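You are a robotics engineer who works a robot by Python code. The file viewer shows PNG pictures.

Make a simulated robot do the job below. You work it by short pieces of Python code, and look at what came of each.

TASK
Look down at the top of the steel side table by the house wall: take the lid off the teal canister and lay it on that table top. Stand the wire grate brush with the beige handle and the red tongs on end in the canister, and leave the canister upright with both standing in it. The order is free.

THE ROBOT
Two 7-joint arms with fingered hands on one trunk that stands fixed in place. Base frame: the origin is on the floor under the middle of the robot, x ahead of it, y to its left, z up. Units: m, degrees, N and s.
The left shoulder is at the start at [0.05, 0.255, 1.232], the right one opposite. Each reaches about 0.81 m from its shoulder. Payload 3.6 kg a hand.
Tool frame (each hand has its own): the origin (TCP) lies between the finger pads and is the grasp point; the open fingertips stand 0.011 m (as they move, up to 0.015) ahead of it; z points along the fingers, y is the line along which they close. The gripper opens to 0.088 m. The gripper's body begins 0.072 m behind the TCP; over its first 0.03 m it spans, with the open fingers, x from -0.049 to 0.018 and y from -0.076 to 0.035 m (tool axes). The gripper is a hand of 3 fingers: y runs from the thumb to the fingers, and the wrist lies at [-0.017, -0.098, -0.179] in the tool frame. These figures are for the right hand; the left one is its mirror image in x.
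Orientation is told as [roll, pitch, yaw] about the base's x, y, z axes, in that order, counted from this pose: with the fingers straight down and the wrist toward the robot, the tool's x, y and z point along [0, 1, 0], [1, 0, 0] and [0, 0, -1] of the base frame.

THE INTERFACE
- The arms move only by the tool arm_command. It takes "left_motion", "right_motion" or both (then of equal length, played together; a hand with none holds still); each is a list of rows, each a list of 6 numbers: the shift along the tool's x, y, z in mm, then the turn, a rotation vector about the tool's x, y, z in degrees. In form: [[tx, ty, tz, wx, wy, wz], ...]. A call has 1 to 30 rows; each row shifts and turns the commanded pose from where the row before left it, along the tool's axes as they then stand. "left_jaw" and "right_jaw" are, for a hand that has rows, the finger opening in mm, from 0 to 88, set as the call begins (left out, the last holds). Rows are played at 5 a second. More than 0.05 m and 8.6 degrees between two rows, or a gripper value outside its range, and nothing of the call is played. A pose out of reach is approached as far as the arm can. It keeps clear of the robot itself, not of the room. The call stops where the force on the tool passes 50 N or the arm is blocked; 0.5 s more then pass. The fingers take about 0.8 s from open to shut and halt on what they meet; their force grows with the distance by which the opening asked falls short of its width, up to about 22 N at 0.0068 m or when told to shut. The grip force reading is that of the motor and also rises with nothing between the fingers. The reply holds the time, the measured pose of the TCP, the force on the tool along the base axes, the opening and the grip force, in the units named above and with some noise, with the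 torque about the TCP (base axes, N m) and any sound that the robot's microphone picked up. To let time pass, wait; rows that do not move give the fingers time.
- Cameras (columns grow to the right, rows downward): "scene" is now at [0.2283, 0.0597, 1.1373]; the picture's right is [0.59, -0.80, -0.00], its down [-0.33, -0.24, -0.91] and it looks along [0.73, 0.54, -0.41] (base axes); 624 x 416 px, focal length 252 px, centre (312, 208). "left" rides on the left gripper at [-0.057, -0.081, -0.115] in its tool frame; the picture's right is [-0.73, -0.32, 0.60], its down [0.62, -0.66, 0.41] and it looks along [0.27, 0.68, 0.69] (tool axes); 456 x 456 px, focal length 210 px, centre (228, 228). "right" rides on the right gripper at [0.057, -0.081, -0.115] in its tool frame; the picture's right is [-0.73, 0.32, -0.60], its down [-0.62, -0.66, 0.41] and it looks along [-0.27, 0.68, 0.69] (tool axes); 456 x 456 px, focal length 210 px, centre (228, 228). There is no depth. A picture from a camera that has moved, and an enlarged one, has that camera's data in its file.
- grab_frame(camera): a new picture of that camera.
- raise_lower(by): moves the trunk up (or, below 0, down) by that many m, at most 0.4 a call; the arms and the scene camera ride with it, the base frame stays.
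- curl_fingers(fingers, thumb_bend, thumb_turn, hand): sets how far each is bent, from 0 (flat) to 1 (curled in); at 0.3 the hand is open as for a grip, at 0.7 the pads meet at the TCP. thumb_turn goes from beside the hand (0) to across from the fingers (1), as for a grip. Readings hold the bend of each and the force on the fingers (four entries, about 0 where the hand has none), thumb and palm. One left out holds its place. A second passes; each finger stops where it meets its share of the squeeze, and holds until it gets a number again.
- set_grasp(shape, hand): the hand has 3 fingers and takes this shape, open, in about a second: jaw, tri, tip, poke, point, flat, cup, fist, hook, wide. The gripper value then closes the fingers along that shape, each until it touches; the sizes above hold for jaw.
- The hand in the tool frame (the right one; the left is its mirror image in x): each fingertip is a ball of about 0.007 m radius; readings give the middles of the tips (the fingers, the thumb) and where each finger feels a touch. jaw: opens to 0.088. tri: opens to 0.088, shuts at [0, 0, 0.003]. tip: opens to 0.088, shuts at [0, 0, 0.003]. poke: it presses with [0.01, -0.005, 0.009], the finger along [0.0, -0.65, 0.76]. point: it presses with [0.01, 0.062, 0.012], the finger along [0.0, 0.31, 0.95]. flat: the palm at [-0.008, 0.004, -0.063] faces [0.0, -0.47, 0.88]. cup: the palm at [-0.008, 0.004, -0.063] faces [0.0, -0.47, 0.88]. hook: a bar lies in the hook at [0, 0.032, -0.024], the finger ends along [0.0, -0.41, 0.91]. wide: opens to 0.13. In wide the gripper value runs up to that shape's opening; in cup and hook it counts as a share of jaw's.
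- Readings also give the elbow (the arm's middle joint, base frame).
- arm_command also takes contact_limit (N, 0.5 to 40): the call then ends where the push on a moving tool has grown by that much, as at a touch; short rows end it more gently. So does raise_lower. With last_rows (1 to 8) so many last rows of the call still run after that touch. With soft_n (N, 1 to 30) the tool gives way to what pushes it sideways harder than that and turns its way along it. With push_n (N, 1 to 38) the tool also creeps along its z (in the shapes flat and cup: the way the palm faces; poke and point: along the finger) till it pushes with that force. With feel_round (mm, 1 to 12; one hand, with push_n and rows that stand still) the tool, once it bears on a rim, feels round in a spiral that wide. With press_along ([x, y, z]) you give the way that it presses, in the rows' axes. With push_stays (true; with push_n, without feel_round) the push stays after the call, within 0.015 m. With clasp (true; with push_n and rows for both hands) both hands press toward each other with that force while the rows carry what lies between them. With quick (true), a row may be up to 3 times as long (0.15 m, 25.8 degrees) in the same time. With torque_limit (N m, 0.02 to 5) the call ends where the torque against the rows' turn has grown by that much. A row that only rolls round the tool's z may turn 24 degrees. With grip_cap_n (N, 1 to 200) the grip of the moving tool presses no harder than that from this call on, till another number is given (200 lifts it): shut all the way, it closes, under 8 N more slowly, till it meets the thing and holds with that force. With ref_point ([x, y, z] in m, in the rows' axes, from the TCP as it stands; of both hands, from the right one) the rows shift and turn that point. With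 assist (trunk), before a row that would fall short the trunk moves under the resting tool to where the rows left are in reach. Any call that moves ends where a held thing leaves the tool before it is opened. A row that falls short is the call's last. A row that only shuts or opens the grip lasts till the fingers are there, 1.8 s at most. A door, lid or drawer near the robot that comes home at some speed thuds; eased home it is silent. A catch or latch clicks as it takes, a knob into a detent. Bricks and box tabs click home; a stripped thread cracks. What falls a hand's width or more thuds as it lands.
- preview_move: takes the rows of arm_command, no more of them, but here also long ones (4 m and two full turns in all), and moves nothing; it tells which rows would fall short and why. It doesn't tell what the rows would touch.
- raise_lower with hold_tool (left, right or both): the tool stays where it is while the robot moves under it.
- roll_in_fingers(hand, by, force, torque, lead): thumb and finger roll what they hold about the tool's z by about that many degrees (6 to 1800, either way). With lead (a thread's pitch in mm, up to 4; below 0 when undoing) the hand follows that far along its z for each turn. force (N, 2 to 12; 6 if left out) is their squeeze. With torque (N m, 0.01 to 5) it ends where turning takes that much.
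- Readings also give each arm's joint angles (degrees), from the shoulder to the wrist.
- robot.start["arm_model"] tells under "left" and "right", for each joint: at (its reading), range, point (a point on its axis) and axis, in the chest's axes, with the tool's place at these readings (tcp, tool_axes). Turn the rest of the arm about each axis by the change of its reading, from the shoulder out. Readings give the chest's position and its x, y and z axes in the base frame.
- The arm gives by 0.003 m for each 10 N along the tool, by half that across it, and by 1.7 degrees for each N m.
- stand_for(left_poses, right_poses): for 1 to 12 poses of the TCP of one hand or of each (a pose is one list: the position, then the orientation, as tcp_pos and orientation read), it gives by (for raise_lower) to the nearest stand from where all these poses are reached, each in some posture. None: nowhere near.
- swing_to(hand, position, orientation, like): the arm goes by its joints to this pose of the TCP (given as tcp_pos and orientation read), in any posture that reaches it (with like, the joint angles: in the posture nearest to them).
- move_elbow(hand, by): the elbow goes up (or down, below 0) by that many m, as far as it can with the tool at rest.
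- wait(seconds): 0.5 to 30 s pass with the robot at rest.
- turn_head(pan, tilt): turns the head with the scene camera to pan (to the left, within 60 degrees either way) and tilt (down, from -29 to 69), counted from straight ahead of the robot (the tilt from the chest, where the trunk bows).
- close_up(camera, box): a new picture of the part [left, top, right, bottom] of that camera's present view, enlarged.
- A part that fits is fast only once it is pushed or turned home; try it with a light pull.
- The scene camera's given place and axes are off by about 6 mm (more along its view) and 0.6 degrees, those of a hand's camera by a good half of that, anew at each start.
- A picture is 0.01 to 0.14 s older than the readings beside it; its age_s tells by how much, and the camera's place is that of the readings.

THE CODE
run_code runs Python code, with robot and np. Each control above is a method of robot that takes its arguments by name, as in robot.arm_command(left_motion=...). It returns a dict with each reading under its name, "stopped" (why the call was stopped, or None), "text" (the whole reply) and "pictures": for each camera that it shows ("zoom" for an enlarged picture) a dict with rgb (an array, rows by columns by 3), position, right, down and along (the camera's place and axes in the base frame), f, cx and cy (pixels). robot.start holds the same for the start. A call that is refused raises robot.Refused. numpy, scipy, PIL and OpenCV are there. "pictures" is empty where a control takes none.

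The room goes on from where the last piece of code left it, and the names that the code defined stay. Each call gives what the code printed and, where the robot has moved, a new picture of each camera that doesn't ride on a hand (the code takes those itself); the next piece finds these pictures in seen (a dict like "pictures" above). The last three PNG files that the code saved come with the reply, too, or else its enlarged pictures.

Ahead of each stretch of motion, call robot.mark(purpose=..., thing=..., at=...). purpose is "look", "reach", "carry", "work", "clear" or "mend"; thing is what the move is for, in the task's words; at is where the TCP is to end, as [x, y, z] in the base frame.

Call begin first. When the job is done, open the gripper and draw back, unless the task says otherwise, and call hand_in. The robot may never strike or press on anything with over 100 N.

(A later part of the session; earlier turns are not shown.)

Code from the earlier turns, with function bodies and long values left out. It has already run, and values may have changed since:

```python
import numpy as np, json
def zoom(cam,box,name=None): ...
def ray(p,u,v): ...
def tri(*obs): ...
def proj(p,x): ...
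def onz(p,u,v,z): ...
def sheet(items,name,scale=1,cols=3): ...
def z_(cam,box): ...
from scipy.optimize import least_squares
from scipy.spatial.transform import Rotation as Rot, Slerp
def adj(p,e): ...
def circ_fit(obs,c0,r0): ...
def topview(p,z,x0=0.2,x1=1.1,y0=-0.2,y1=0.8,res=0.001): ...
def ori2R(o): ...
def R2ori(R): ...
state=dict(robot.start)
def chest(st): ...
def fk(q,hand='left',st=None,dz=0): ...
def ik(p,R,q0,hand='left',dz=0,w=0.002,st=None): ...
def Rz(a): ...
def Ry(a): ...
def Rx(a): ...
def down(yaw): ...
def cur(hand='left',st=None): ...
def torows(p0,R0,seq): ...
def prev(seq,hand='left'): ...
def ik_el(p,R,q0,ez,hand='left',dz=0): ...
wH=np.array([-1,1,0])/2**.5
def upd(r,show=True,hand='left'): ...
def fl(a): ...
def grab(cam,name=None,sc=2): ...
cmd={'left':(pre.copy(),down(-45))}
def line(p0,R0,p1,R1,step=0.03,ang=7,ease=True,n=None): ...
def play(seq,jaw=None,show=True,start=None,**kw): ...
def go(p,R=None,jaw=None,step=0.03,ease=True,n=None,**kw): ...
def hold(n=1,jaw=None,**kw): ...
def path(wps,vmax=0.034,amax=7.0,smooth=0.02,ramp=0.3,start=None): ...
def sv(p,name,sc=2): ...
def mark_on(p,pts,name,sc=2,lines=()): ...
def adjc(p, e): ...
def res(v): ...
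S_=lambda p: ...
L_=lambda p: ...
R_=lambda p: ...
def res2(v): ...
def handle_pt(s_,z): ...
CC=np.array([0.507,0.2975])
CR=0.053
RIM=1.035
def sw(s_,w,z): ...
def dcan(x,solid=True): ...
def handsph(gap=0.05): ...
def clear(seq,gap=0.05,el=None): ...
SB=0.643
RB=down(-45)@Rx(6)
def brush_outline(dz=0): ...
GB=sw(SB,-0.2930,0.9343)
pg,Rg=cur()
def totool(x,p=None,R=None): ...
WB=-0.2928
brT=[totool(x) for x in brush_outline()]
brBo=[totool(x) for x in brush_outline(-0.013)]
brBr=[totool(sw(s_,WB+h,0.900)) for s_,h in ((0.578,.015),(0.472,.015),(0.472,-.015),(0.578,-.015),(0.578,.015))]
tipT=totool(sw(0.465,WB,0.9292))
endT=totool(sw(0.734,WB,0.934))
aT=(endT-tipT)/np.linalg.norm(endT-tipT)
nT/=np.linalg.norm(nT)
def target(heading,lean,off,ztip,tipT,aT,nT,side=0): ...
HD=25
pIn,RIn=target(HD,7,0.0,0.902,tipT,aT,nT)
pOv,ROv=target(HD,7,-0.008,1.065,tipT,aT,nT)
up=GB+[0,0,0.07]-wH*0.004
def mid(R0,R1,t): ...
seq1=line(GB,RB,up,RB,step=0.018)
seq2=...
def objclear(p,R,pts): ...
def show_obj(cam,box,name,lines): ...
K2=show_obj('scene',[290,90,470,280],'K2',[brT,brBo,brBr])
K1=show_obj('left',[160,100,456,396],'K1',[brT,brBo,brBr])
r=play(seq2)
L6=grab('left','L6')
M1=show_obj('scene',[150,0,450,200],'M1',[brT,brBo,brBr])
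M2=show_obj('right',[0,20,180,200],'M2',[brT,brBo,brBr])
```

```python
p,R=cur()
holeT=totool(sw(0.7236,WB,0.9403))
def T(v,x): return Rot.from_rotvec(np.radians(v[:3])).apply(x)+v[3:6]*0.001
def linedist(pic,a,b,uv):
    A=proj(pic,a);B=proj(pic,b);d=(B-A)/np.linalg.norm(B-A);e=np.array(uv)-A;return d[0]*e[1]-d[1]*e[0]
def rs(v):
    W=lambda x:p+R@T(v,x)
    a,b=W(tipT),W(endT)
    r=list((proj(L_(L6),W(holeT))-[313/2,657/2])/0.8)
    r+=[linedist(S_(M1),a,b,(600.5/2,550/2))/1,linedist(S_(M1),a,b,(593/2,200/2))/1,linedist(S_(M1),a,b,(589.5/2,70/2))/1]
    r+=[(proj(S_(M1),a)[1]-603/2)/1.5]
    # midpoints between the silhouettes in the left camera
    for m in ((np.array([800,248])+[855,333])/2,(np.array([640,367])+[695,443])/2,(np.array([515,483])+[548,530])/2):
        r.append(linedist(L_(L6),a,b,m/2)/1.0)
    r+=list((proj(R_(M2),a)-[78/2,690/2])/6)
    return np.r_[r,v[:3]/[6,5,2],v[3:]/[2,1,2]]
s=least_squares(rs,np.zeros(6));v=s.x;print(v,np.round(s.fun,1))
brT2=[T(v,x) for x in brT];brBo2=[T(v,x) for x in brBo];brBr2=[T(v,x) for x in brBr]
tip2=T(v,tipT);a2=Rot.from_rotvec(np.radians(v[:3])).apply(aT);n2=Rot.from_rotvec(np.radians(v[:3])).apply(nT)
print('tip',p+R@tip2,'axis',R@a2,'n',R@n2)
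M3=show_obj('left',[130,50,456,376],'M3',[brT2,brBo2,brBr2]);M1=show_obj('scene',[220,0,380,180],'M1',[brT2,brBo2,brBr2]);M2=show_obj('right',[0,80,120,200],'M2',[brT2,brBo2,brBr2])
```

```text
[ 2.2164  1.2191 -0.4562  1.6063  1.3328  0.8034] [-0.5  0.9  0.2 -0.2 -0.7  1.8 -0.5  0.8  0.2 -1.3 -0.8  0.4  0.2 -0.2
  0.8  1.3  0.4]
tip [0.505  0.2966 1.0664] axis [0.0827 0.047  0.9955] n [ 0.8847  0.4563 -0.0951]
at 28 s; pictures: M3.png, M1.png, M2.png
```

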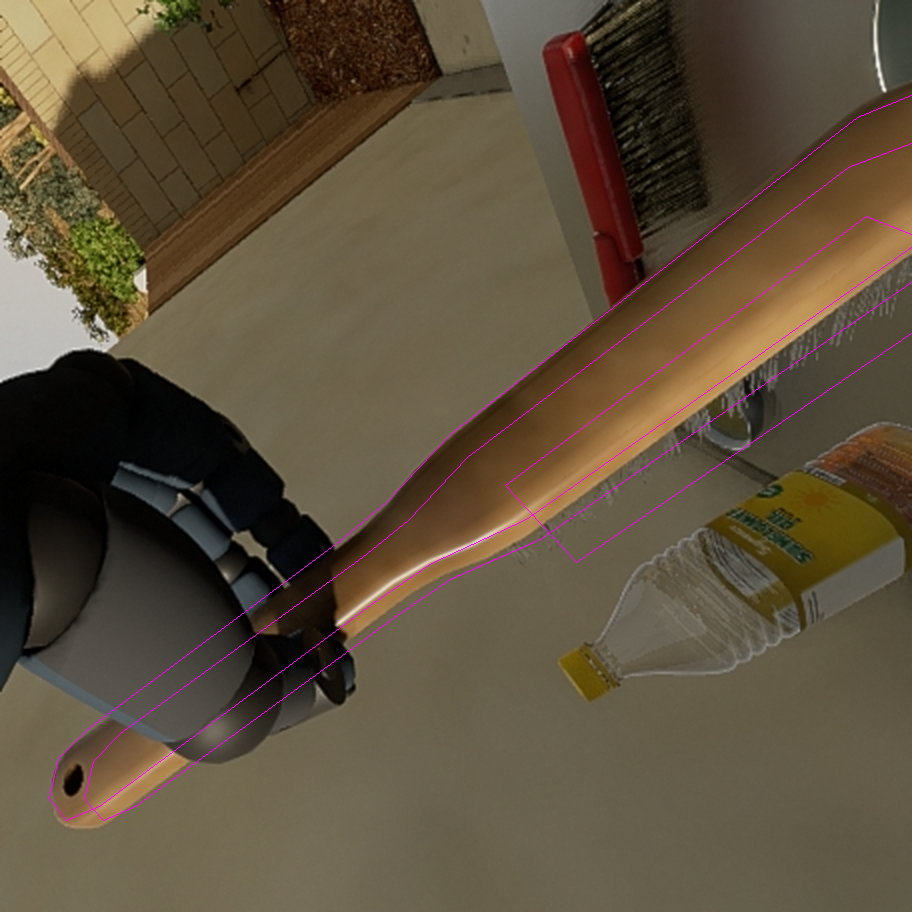

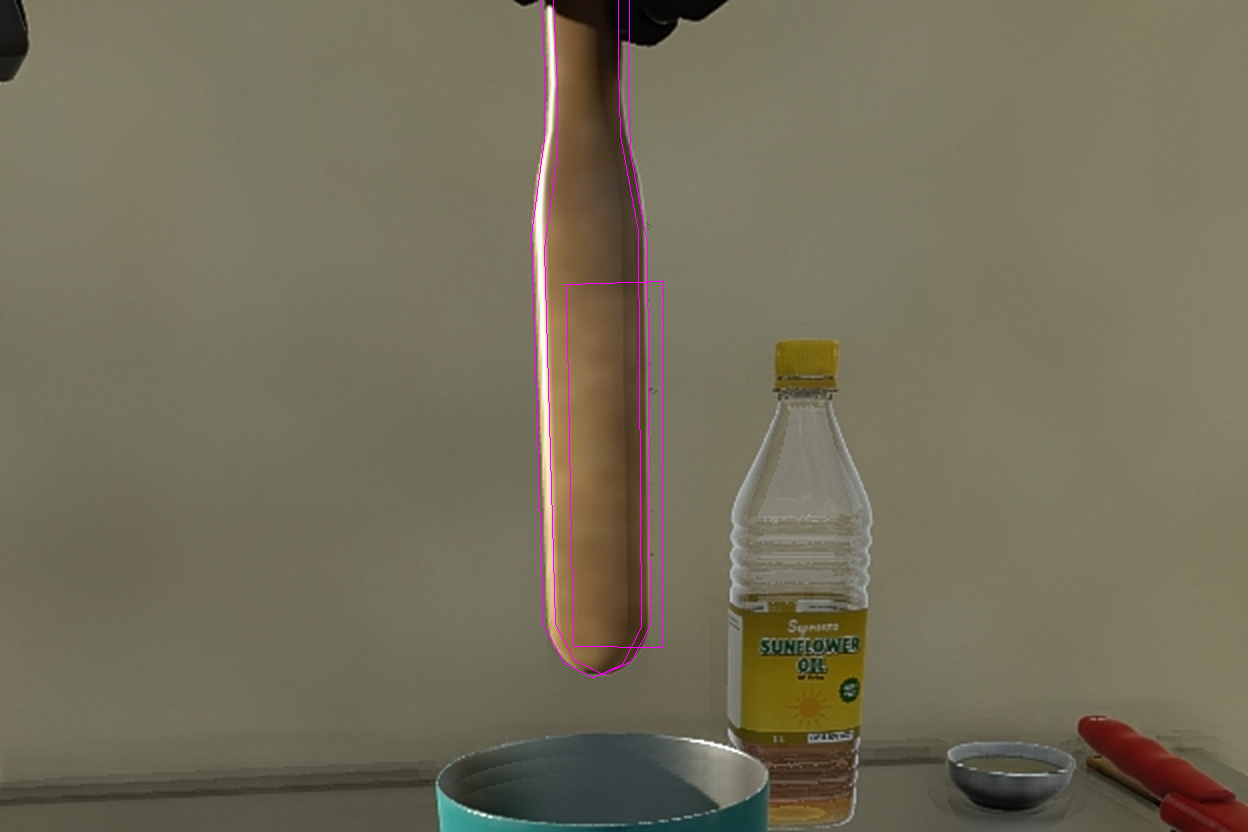

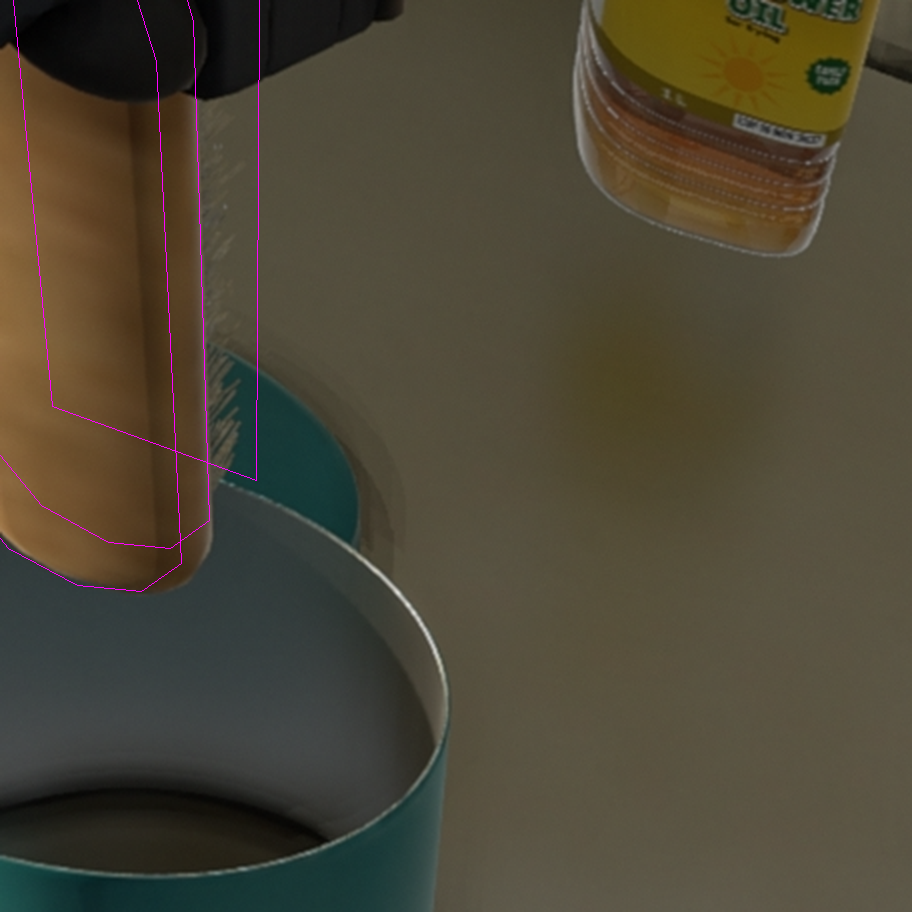

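```python
HD=27
pA,RA=target(HD,7.5,-0.005,1.0,tip2,a2,n2);pB,RBi=target(HD,7.5,0.001,0.917,tip2,a2,n2);pC,RC=target(HD,7.5,0.001,0.895,tip2,a2,n2)
seq=path([(pA,RA),(pB,RBi)],vmax=0.022,smooth=0.015)
for p,R in seq: print(np.round(p,3),clear([(p,R)],0.02)[:2],'max r %.4f'%max(np.hypot(*((p+R@x)[:2]-CC)) for x in brBr2))
t=robot.preview_move(left_motion=torows(*cmd['left'],seq+[(pC,RC)]))['text'];print(t)
if 'every row' in t:
    r=play(seq)
    if not r['stopped']:
        r=go(pC,RC,n=9,ease=False,contact_limit=2.0);print(r.get('left_touch'))
    p,R=cur();print('tip',p+R@tip2)
M1=show_obj('scene',[200,60,420,280],'M1',[brT2,brBo2,brBr2]);M2=show_obj('right',[0,80,160,240],'M2',[brT2,brBo2,brBr2]);L7=grab('left','L7')
```

```text
[0.518 0.3   1.239] (np.float64(0.1705), 'cam') max r 0.0427
[0.519 0.301 1.228] (np.float64(0.1618), 'cam') max r 0.0428
[0.519 0.301 1.21 ] (np.float64(0.1481), 'cam') max r 0.0430
[0.52  0.302 1.188] (np.float64(0.1316), 'cam') max r 0.0433
[0.521 0.303 1.167] (np.float64(0.1131), 'f2') max r 0.0441
[0.522 0.304 1.146] (np.float64(0.0921), 'f2') max r 0.0454
[0.524 0.305 1.124] (np.float64(0.0702), 'f2') max r 0.0468
[0.525 0.305 1.107] (np.float64(0.0529), 'f2') max r 0.0480
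[0.526 0.306 1.097] (np.float64(0.0425), 'f2') max r 0.0487
[0.526 0.306 1.093] (np.float64(0.0391), 'f2') max r 0.0490
every row is in reach
left fingertips at the last pose, as now bent (base frame): [[0.533, 0.296, 1.061], [0.536, 0.297, 1.081], [0.519, 0.322, 1.072]]
{'stopped': None, 'time_s': 30.9, 'left_tcp_pos': [0.5245, 0.3074, 1.0935], 'left_orientation': [80.4, 1.0, -59.6], 'left_force': [0.0, 0.5, -0.9], 'left_moment': [-0.01, 0.0, 0.02], 'left_finger_gap': 0.0129, 'left_gripper_force': 21.9, 'left_finger forces': [10.4, 10.1, 0.0, 0.0, 20.6, 0.0], 'left_joint angles': [51.3, 69.7, -62.1, 133.5, -8.9, -53.8, -1.1], 'left_elbow': [0.1572, 0.5397, 1.1553], 'chest position': [0.0336, 0.0008, 1.2348]}
{'stopped': "stopped in row 7 (left hand): the force on the tool changed by as much as was asked; the commanded pose now lies on the row's line, as far along as the tool got", 'time_s': 32.8, 'left_tcp_pos': [0.5247, 0.3065, 1.081], 'left_orientation': [80.3, 1.0, -59.7], 'left_force': [0.5, 0.1, 0.1], 'left_moment': [-0.01, 0.01, -0.04], 'left_finger_gap': 0.0129, 'left_gripper_force': 21.9, 'left_finger forces': [9.9, 10.9, 0.0, 0.0, 20.8, 0.0], 'left_joint angles': [49.5, 68.9, -62.4, 132.6, -11.5, -53.4, 0.0], 'left_elbow': [0.156, 0.5362, 1.1461], 'chest position': [0.0335, 0.0008, 1.2347]}
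[[-0.01, 0.008, 0.004], [0.0112, 0.0074, 0.0042], [0.0002, -0.0114, 0.0018]]
tip [0.5072 0.2988 0.9047]
at 33 s; pictures: scene, M1.png, M2.png, L7.png
```

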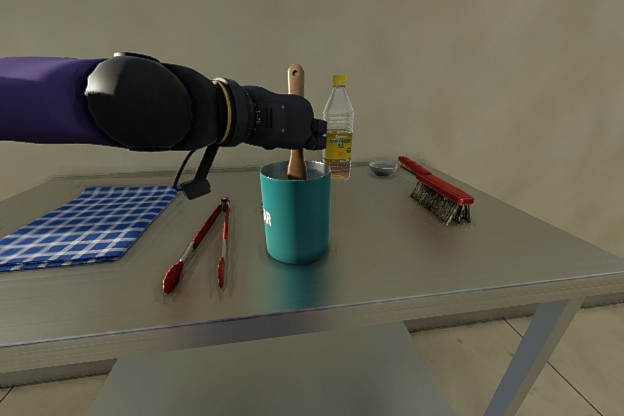

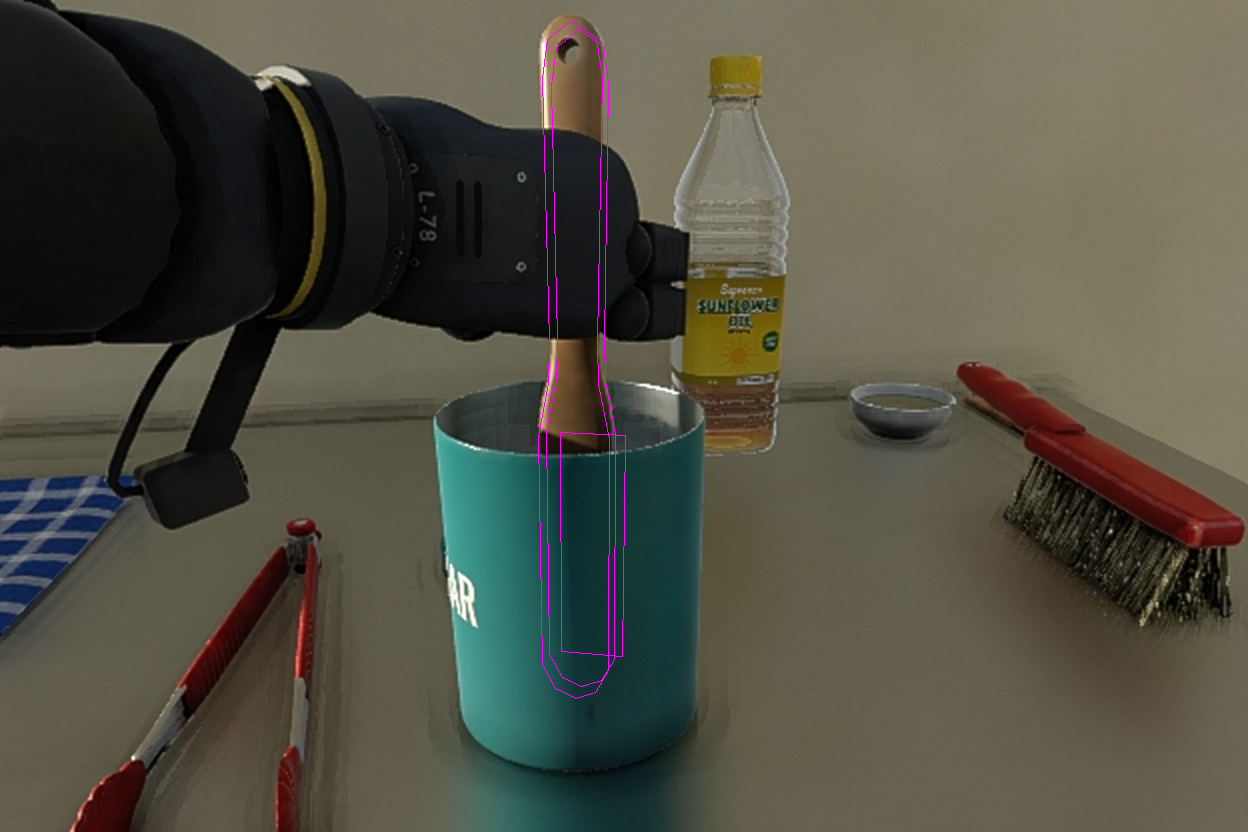

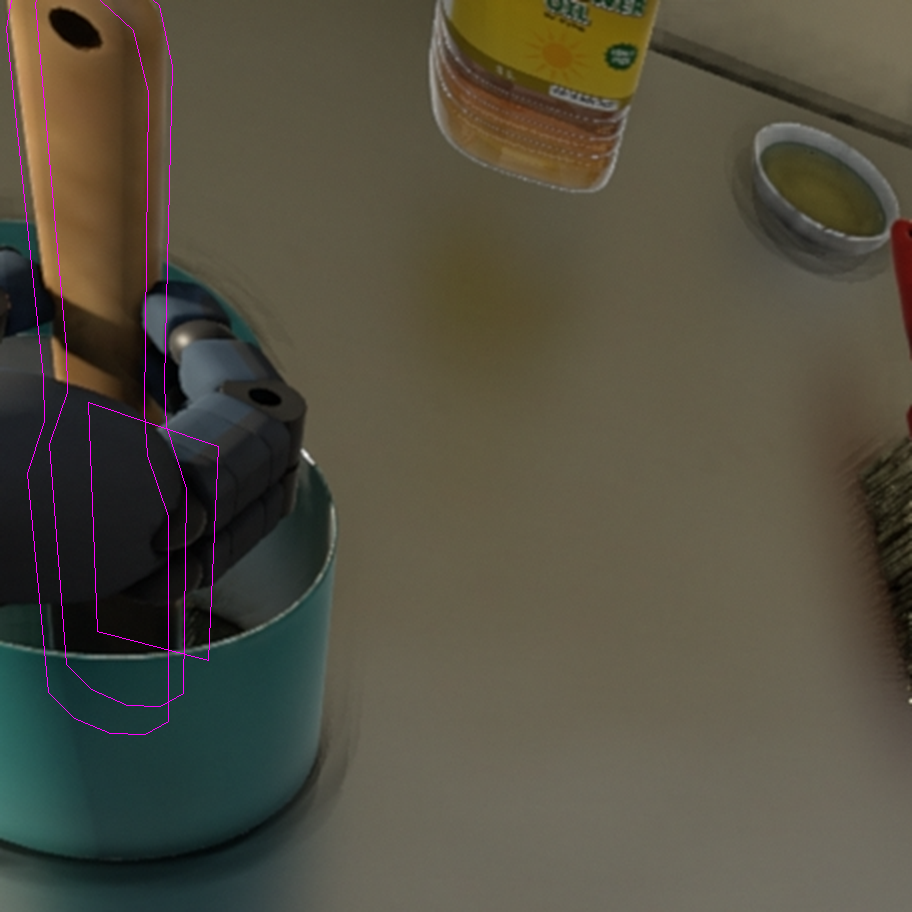

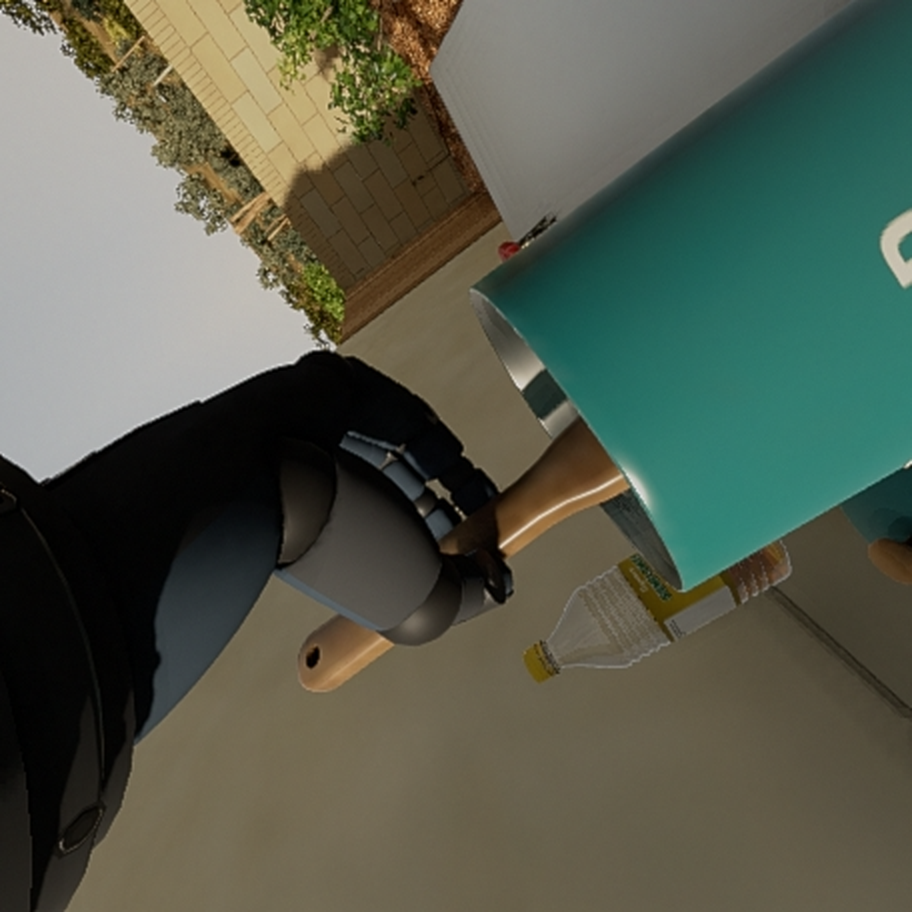

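```python
p,R=cmd['left']
robot.mark(purpose='clear',thing='wire grate brush with the beige handle',at=fl(p-R[:,2]*0.06))
r=hold(2,jaw=56);print(r.get('left_touch'))
M1=show_obj('scene',[200,50,420,280],'M1',[brT2]);M2=show_obj('right',[0,60,180,240],'M2',[brT2]);L8=grab('left','L8')
```

```text
{'stopped': None, 'time_s': 34.2, 'left_tcp_pos': [0.5246, 0.3065, 1.0812], 'left_orientation': [80.4, 0.9, -59.6], 'left_force': [0.3, -0.2, -0.2], 'left_moment': [-0.01, 0.0, 0.0], 'left_finger_gap': 0.0546, 'left_gripper_force': 0.0, 'left_finger forces': [0.0, 0.0, 0.1, 0.1, 0.1, 0.0], 'left_joint angles': [49.5, 68.9, -62.4, 132.6, -11.6, -53.4, 0.0], 'left_elbow': [0.156, 0.5362, 1.1461], 'chest position': [0.0335, 0.0007, 1.2348]}
None
at 35 s; pictures: scene, M1.png, M2.png, L8.png
```

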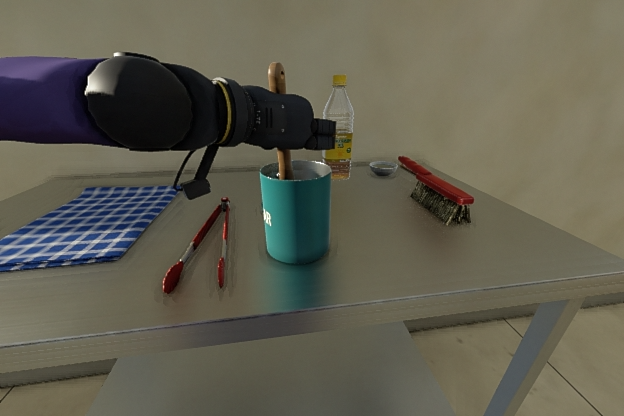

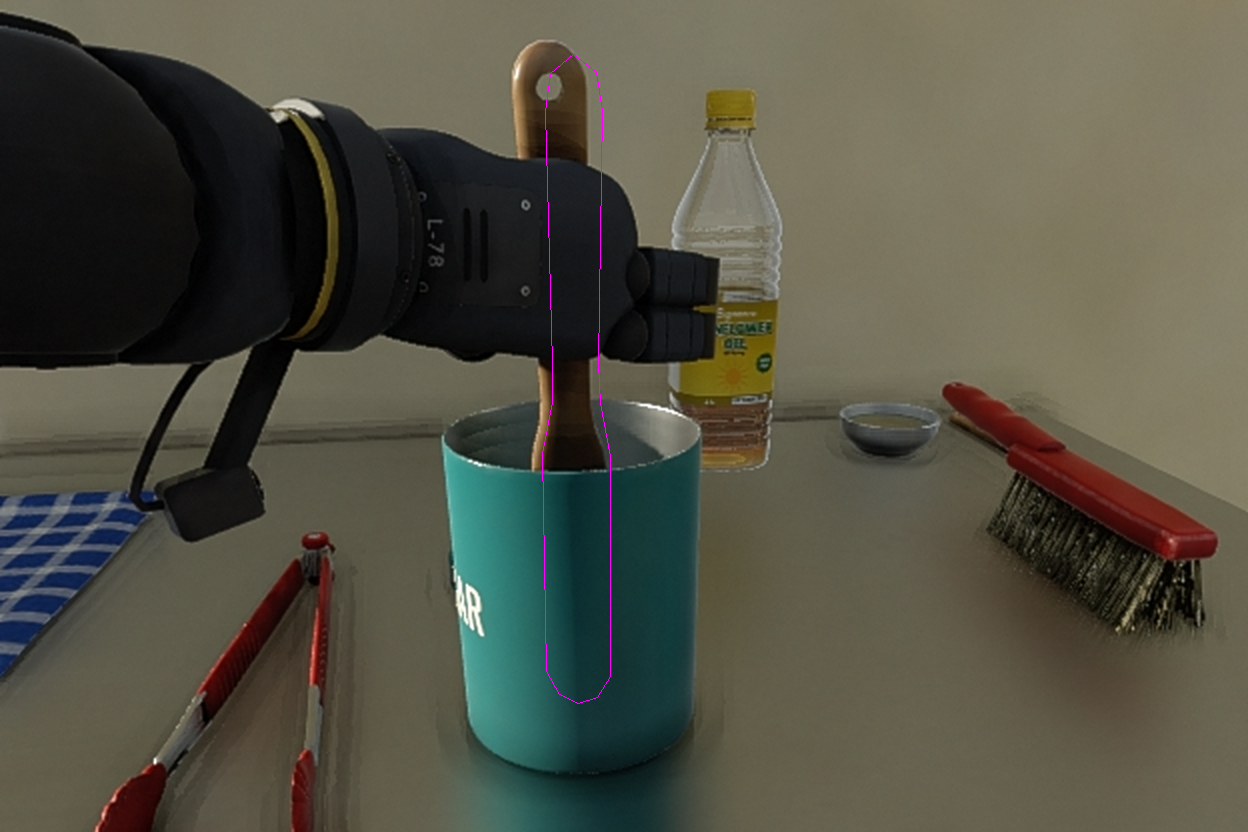

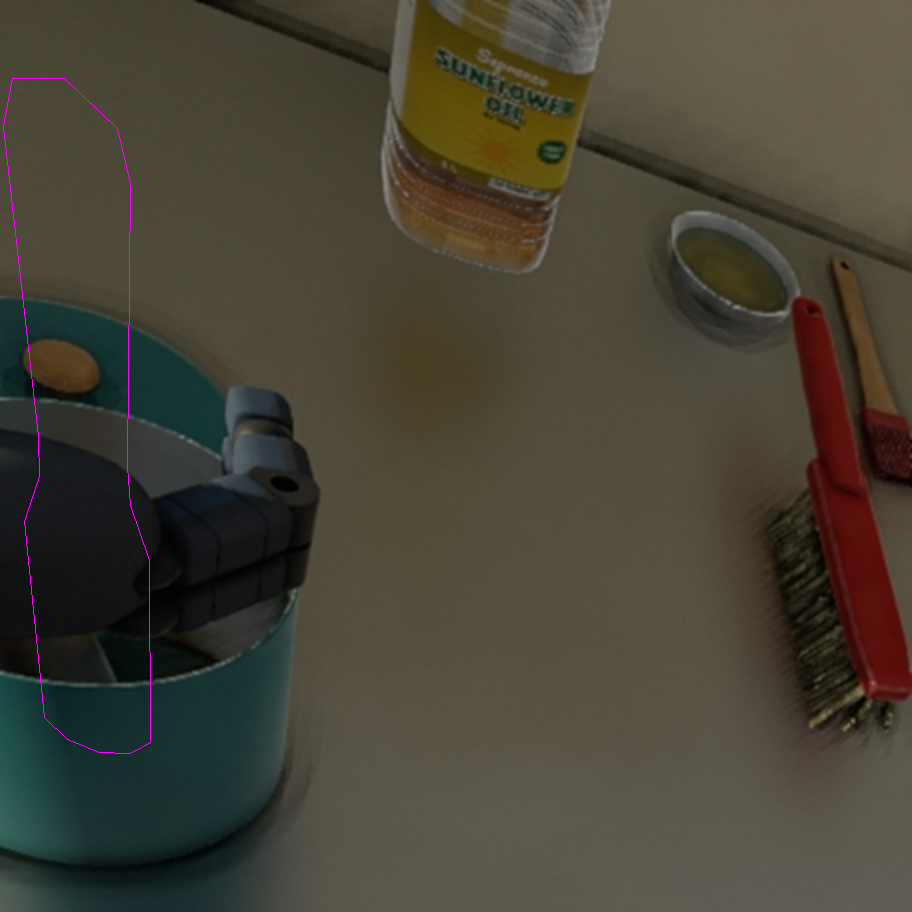

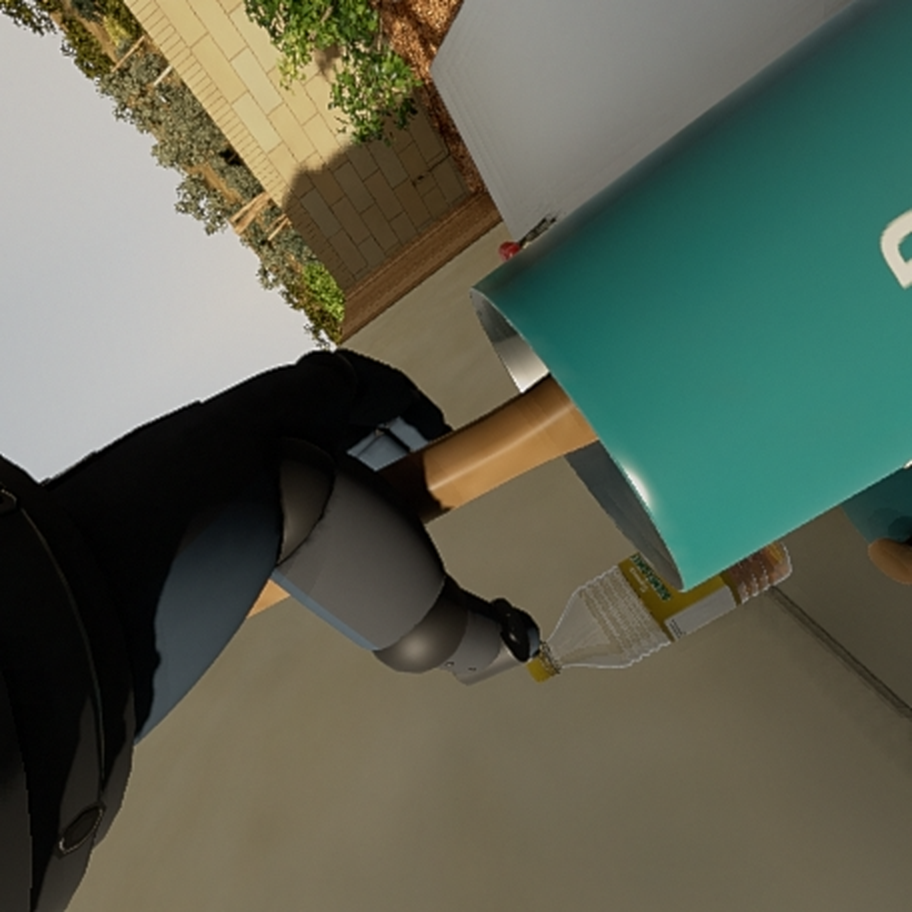

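```python
p,R=cur()
# brush model in its own frame: x along from tip, y across, z towards bristles (origin at mid-wood tip)
Mb=np.array([aT,np.cross(nT,aT),nT]).T
own=lambda X:[Mb.T@(x-tipT) for x in X]
oT,oB,oBr=own(brT),own(brBo),own(brBr);oHole=own([holeT])[0];oEnd=own([endT])[0]
def bpose(v):
    # foot x,y ; lean vector (deg) ; heading of bristles
    Rb=Rot.from_rotvec(np.radians([-v[3],v[2],0])).as_matrix()@Rz(v[4])@np.array([[0,0,1.],[0,-1,0],[1,0,0]]).T
    return np.array([v[0],v[1],0.904]),Rb
def fitbrush(pts,lines,v0,sig=(.02,.02,20,20,15)):
    def rs(v):
        t,Rb=bpose(v);r=[]
        for pic,x,uv,s_ in pts: r+=list((proj(pic,t+Rb@x)-np.array(uv)/2)/s_)
        for pic,uv,s_ in lines: r.append(linedist(pic,t+Rb@(oEnd*0.4),t+Rb@oEnd*0.9,np.array(uv)/2)/s_)
        return np.r_[r,(v-v0)/np.array(sig)]
    s=least_squares(rs,np.array(v0,float),x_scale=[.01,.01,5,5,5]);print(np.round(s.x,4),np.round(s.fun,1));return s.x
vb=fitbrush([(S_(M1),oHole+[0,0,.004],(549,86),1.5)],[(S_(M1),(564,380),1),(S_(M1),(570,460),1),(L_(L8),(560,419),1.5),(L_(L8),(440,474),1.5)],np.array([.507,.298,-8,-4,27]))
tb,Rb=bpose(vb);print('axis',Rb[:,0],'foot off',tb[:2]-CC)
for L in (0.133,0.16,0.18,0.22,0.27):
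    x=tb+Rb[:,0]*L;print(L,np.round(x,3),'r %.3f'%np.hypot(*(x[:2]-CC)),'tool',np.round(R.T@(x-p),3))
def show_b(cam,box,name):
    z=z_(cam,box);f={'scene':S_,'left':L_,'right':R_}[cam]
    circ=[np.r_[CC+CR*np.array([np.cos(a),np.sin(a)]),RIM] for a in np.linspace(0,2*np.pi,40)]
    mark_on(f(z),[],name,lines=[[tb+Rb@x for x in ln] for ln in (oT,oB,oBr)]+[circ]);return z
N1=show_b('scene',[200,50,420,280],'N1');N2=show_b('left',[100,100,400,400],'N2');N3=show_b('right',[0,110,120,230],'N3')
```

```text
[ 0.5152  0.306  -7.9265 -6.1503 27.1304] [-0.   0.4 -0.5  0.6 -0.8  0.7  0.4  0.4  0.  -0.1  0. ]
axis [-0.1376 -0.1068  0.9847] foot off [0.0082 0.0085]
0.133 [0.497 0.292 1.035] r 0.012 tool [-0.051 -0.001 -0.023]
0.16 [0.493 0.289 1.062] r 0.016 tool [-0.025 -0.    -0.032]
0.18 [0.49  0.287 1.081] r 0.020 tool [-0.007 -0.    -0.039]
0.22 [0.485 0.282 1.121] r 0.027 tool [ 0.031  0.    -0.052]
0.27 [0.478 0.277 1.17 ] r 0.035 tool [ 0.078  0.    -0.069]
at 35 s; pictures: N1.png, N2.png, N3.png
```

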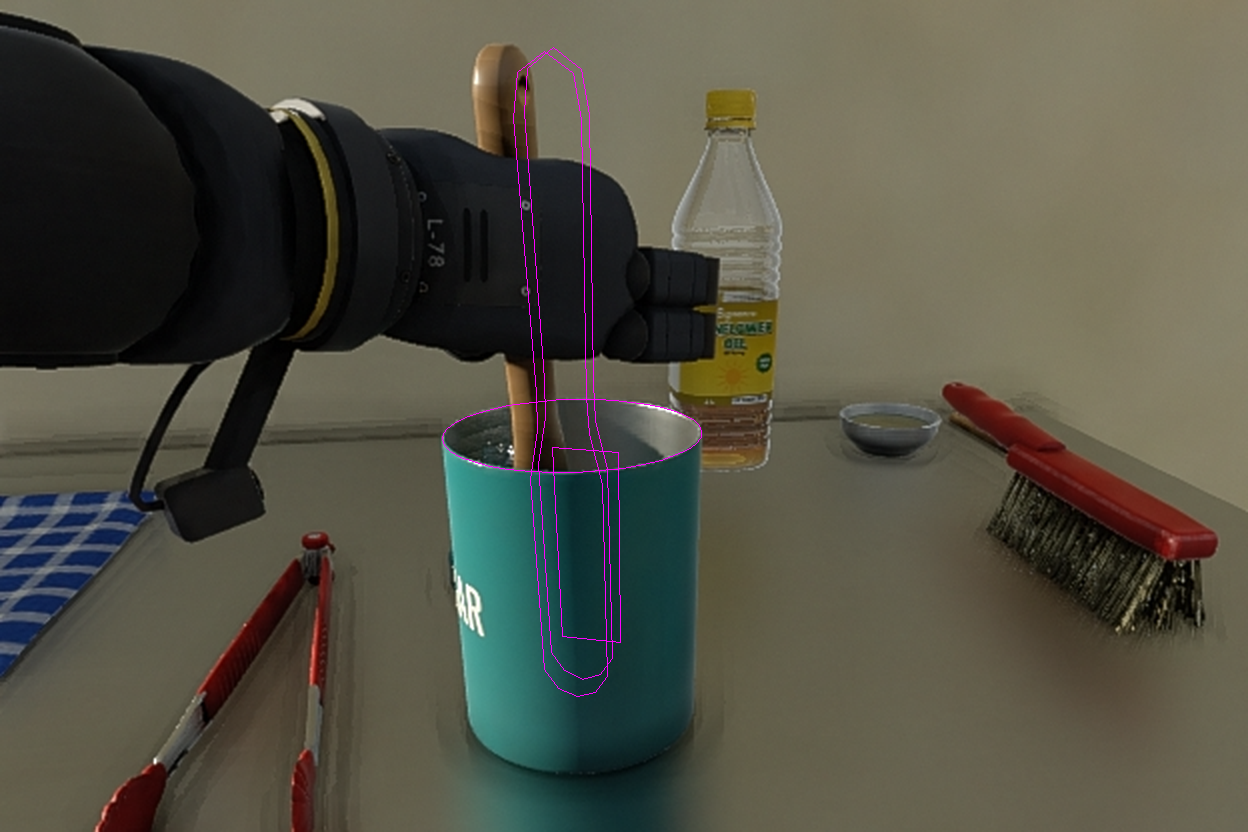

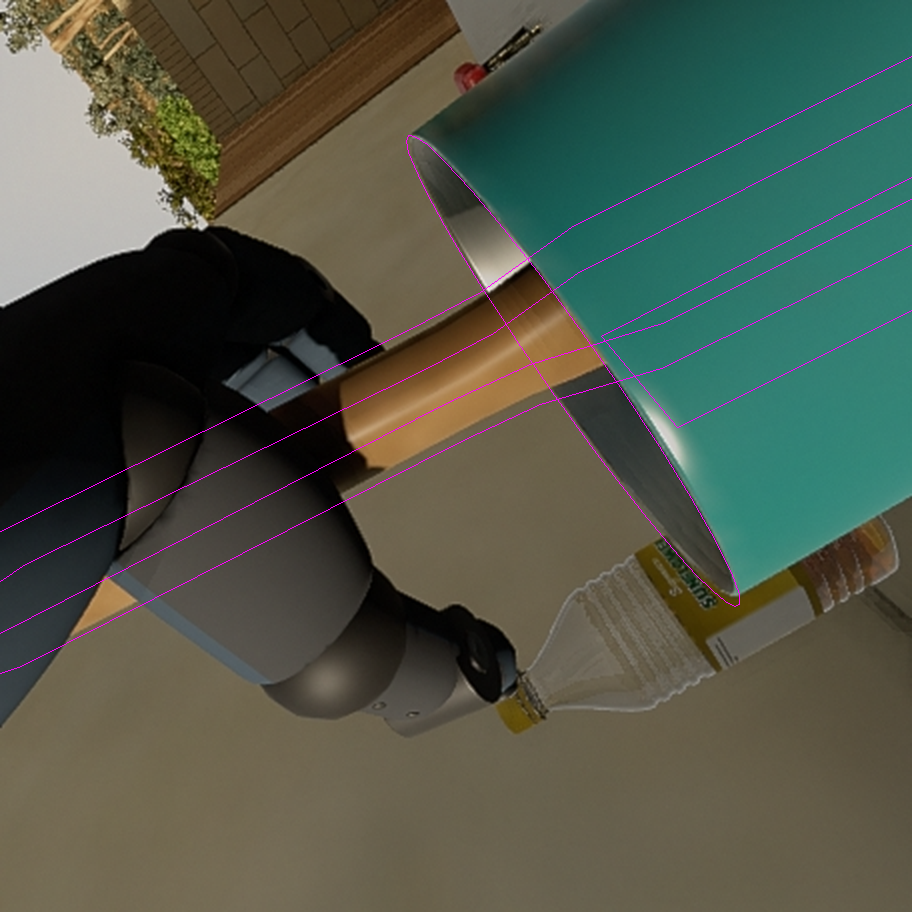

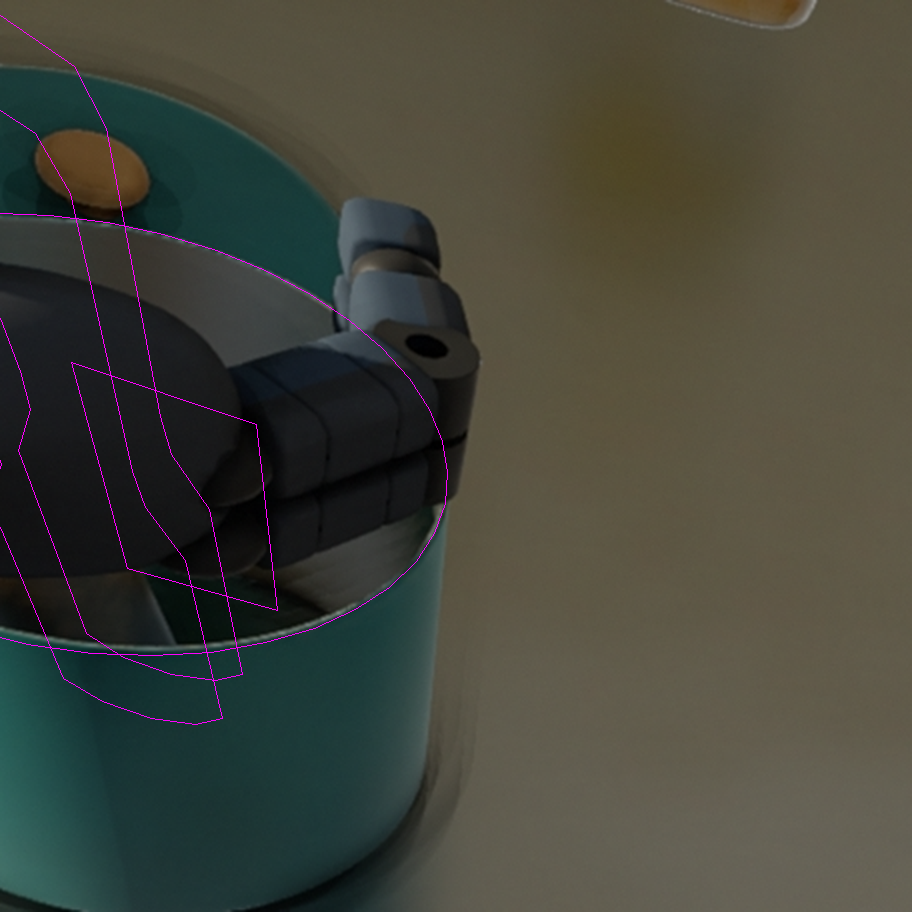

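```python
N1=z_('scene',[220,50,370,200]);sv(N1,'N1');N2=z_('left',[100,130,360,390]);sv(N2,'N2');N3=z_('right',[0,130,76,230]);sv(N3,'N3')
```

```text
at 35 s; pictures: N1.png, N2.png, N3.png
```

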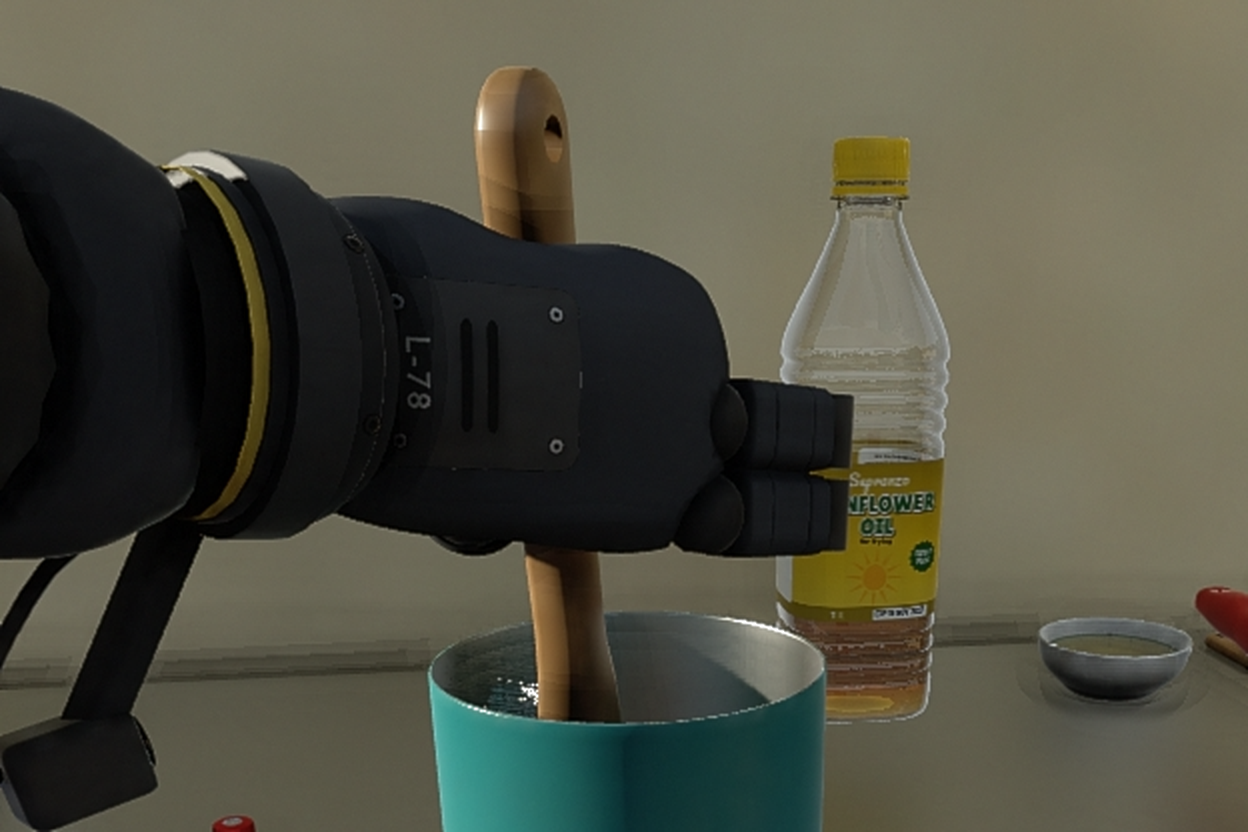

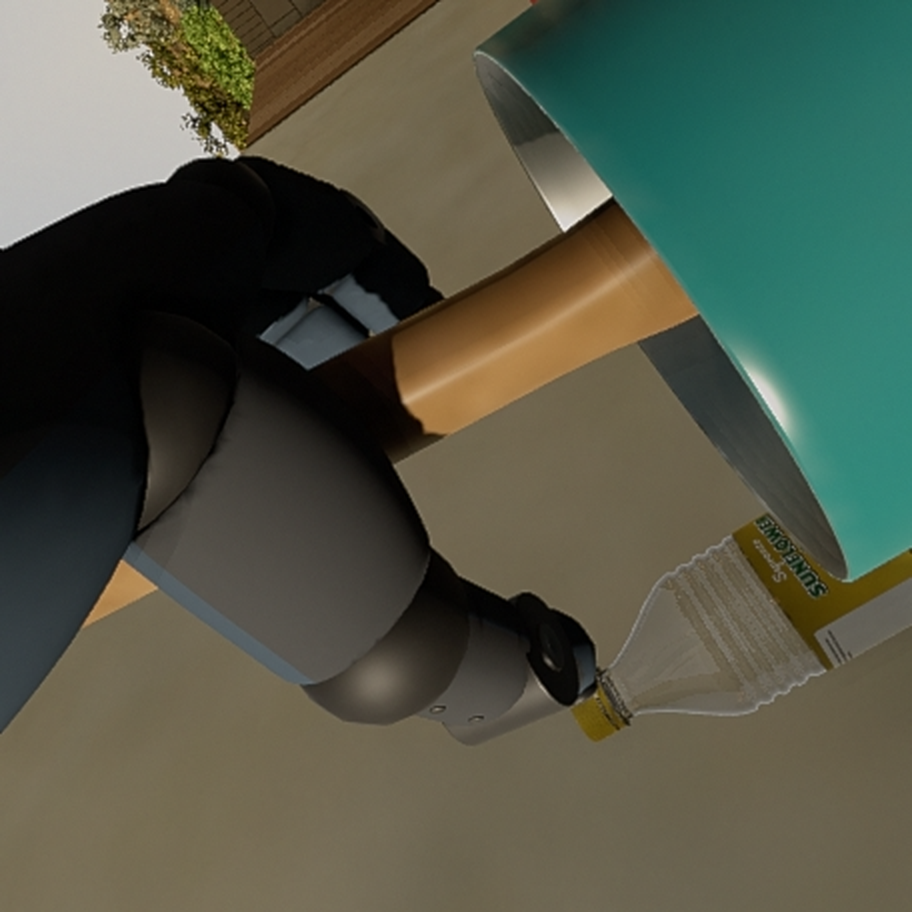

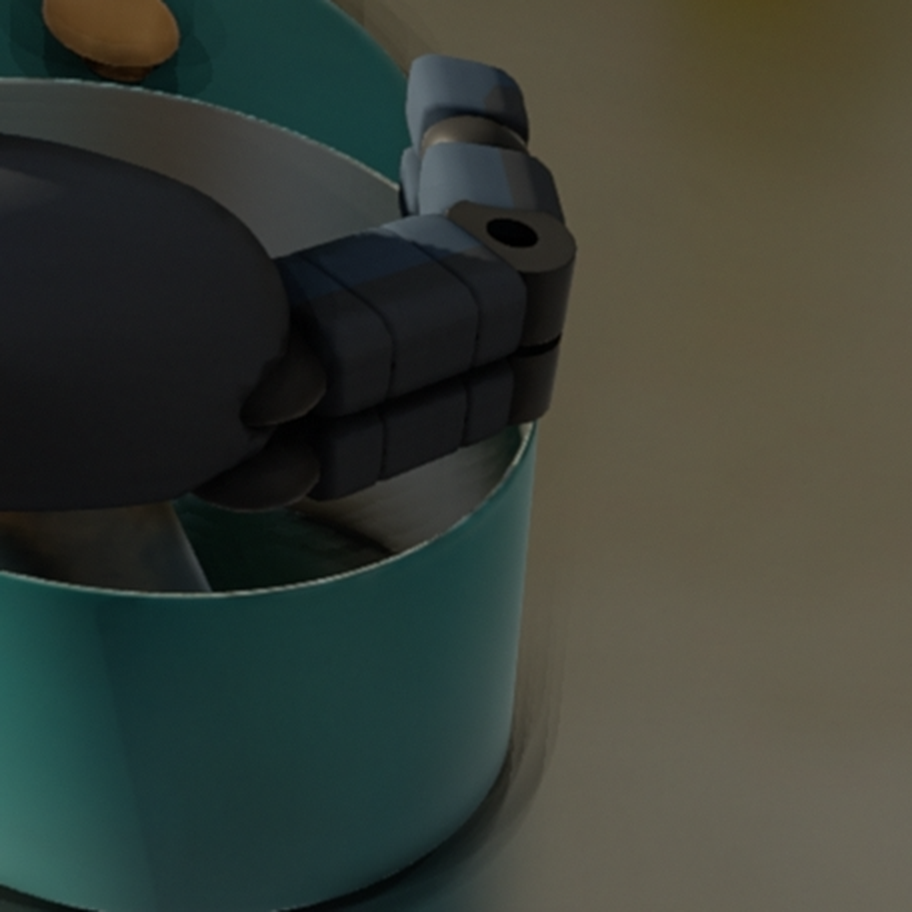

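```python
vb=fitbrush([(S_(N1),oHole,(554,138),1.5),(S_(N1),oEnd,(518,68),3)],[(S_(N1),(528,220),1),(S_(N1),(566,580),1),(S_(N1),(579,710),1),(L_(N2),(600,286),2),(L_(N2),(400,392),2)],np.array([.512,.302,-10,-2,85]),sig=(.01,.01,20,20,30))
tb,Rb=bpose(vb);print('axis',Rb[:,0],'foot off',tb[:2]-CC)
p,R=cur()
for L in (0.133,0.16,0.18,0.22,0.27):
    x=tb+Rb[:,0]*L;print(L,np.round(x,3),'r %.3f'%np.hypot(*(x[:2]-CC)),'tool',np.round(R.T@(x-p),3))
_=show_b('scene',[220,50,370,270],'N1');_=show_b('left',[100,130,360,390],'N2');_=show_b('right',[0,130,100,230],'N3')
p0,R0=cmd['left']
def hdg(a): return np.array([np.cos(np.radians(a)),np.sin(np.radians(a)),0])
for d,yaw in ((0.05,0),(0.07,0),(0.05,-15),(0.07,-20),(0.13,-40)):
    print(d,yaw,robot.preview_move(left_motion=torows(p0,R0,[(p0+hdg(200)*d,Rz(yaw)@R0)]))['text'].split('\n')[0], np.round(ik(p0+hdg(200)*d,Rz(yaw)@R0,state['left_joint angles'])[0]))
```

```text
[  0.5051   0.3075  -9.8446  -5.7258 111.8978] [-0.9 -0.9 -0.5  1.5 -0.8  0.  -0.   0.7 -0.7 -0.7  0.6  0.  -0.2  0.9]
axis [-0.1707 -0.0993  0.9803] foot off [-0.0019  0.01  ]
0.133 [0.482 0.294 1.034] r 0.025 tool [-0.053 -0.01  -0.034]
0.16 [0.478 0.292 1.061] r 0.030 tool [-0.028 -0.011 -0.044]
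0.18 [0.474 0.29  1.08 ] r 0.034 tool [-0.01  -0.011 -0.051]
0.22 [0.468 0.286 1.12 ] r 0.041 tool [ 0.028 -0.012 -0.065]
0.27 [0.459 0.281 1.169] r 0.051 tool [ 0.074 -0.012 -0.083]
0.05 0 every row is in reach [ 46.  71. -64. 142. -16. -60.   2.]
0.07 0 left hand would fall short: row 1 (row 1: joint 4 at its end (1 is at the shoulder); short by 0.01 m and 0.0 degrees; the last pose is in reach with the trunk moved by 0.05 m; with assist the robot looks for a place from which the rows are in reach) [ 48.  71. -69. 143. -20. -62.   4.]
0.05 -15 every row is in reach [ 45.  81. -63. 138. -20. -34.  10.]
0.07 -20 every row is in reach [ 44.  86. -64. 140. -27. -29.  16.]
0.13 -40 every row is in reach [  30.   97.  -56.  140. -100.  -16.   86.]
at 35 s; pictures: scene, N1.png, N2.png, N3.png
```

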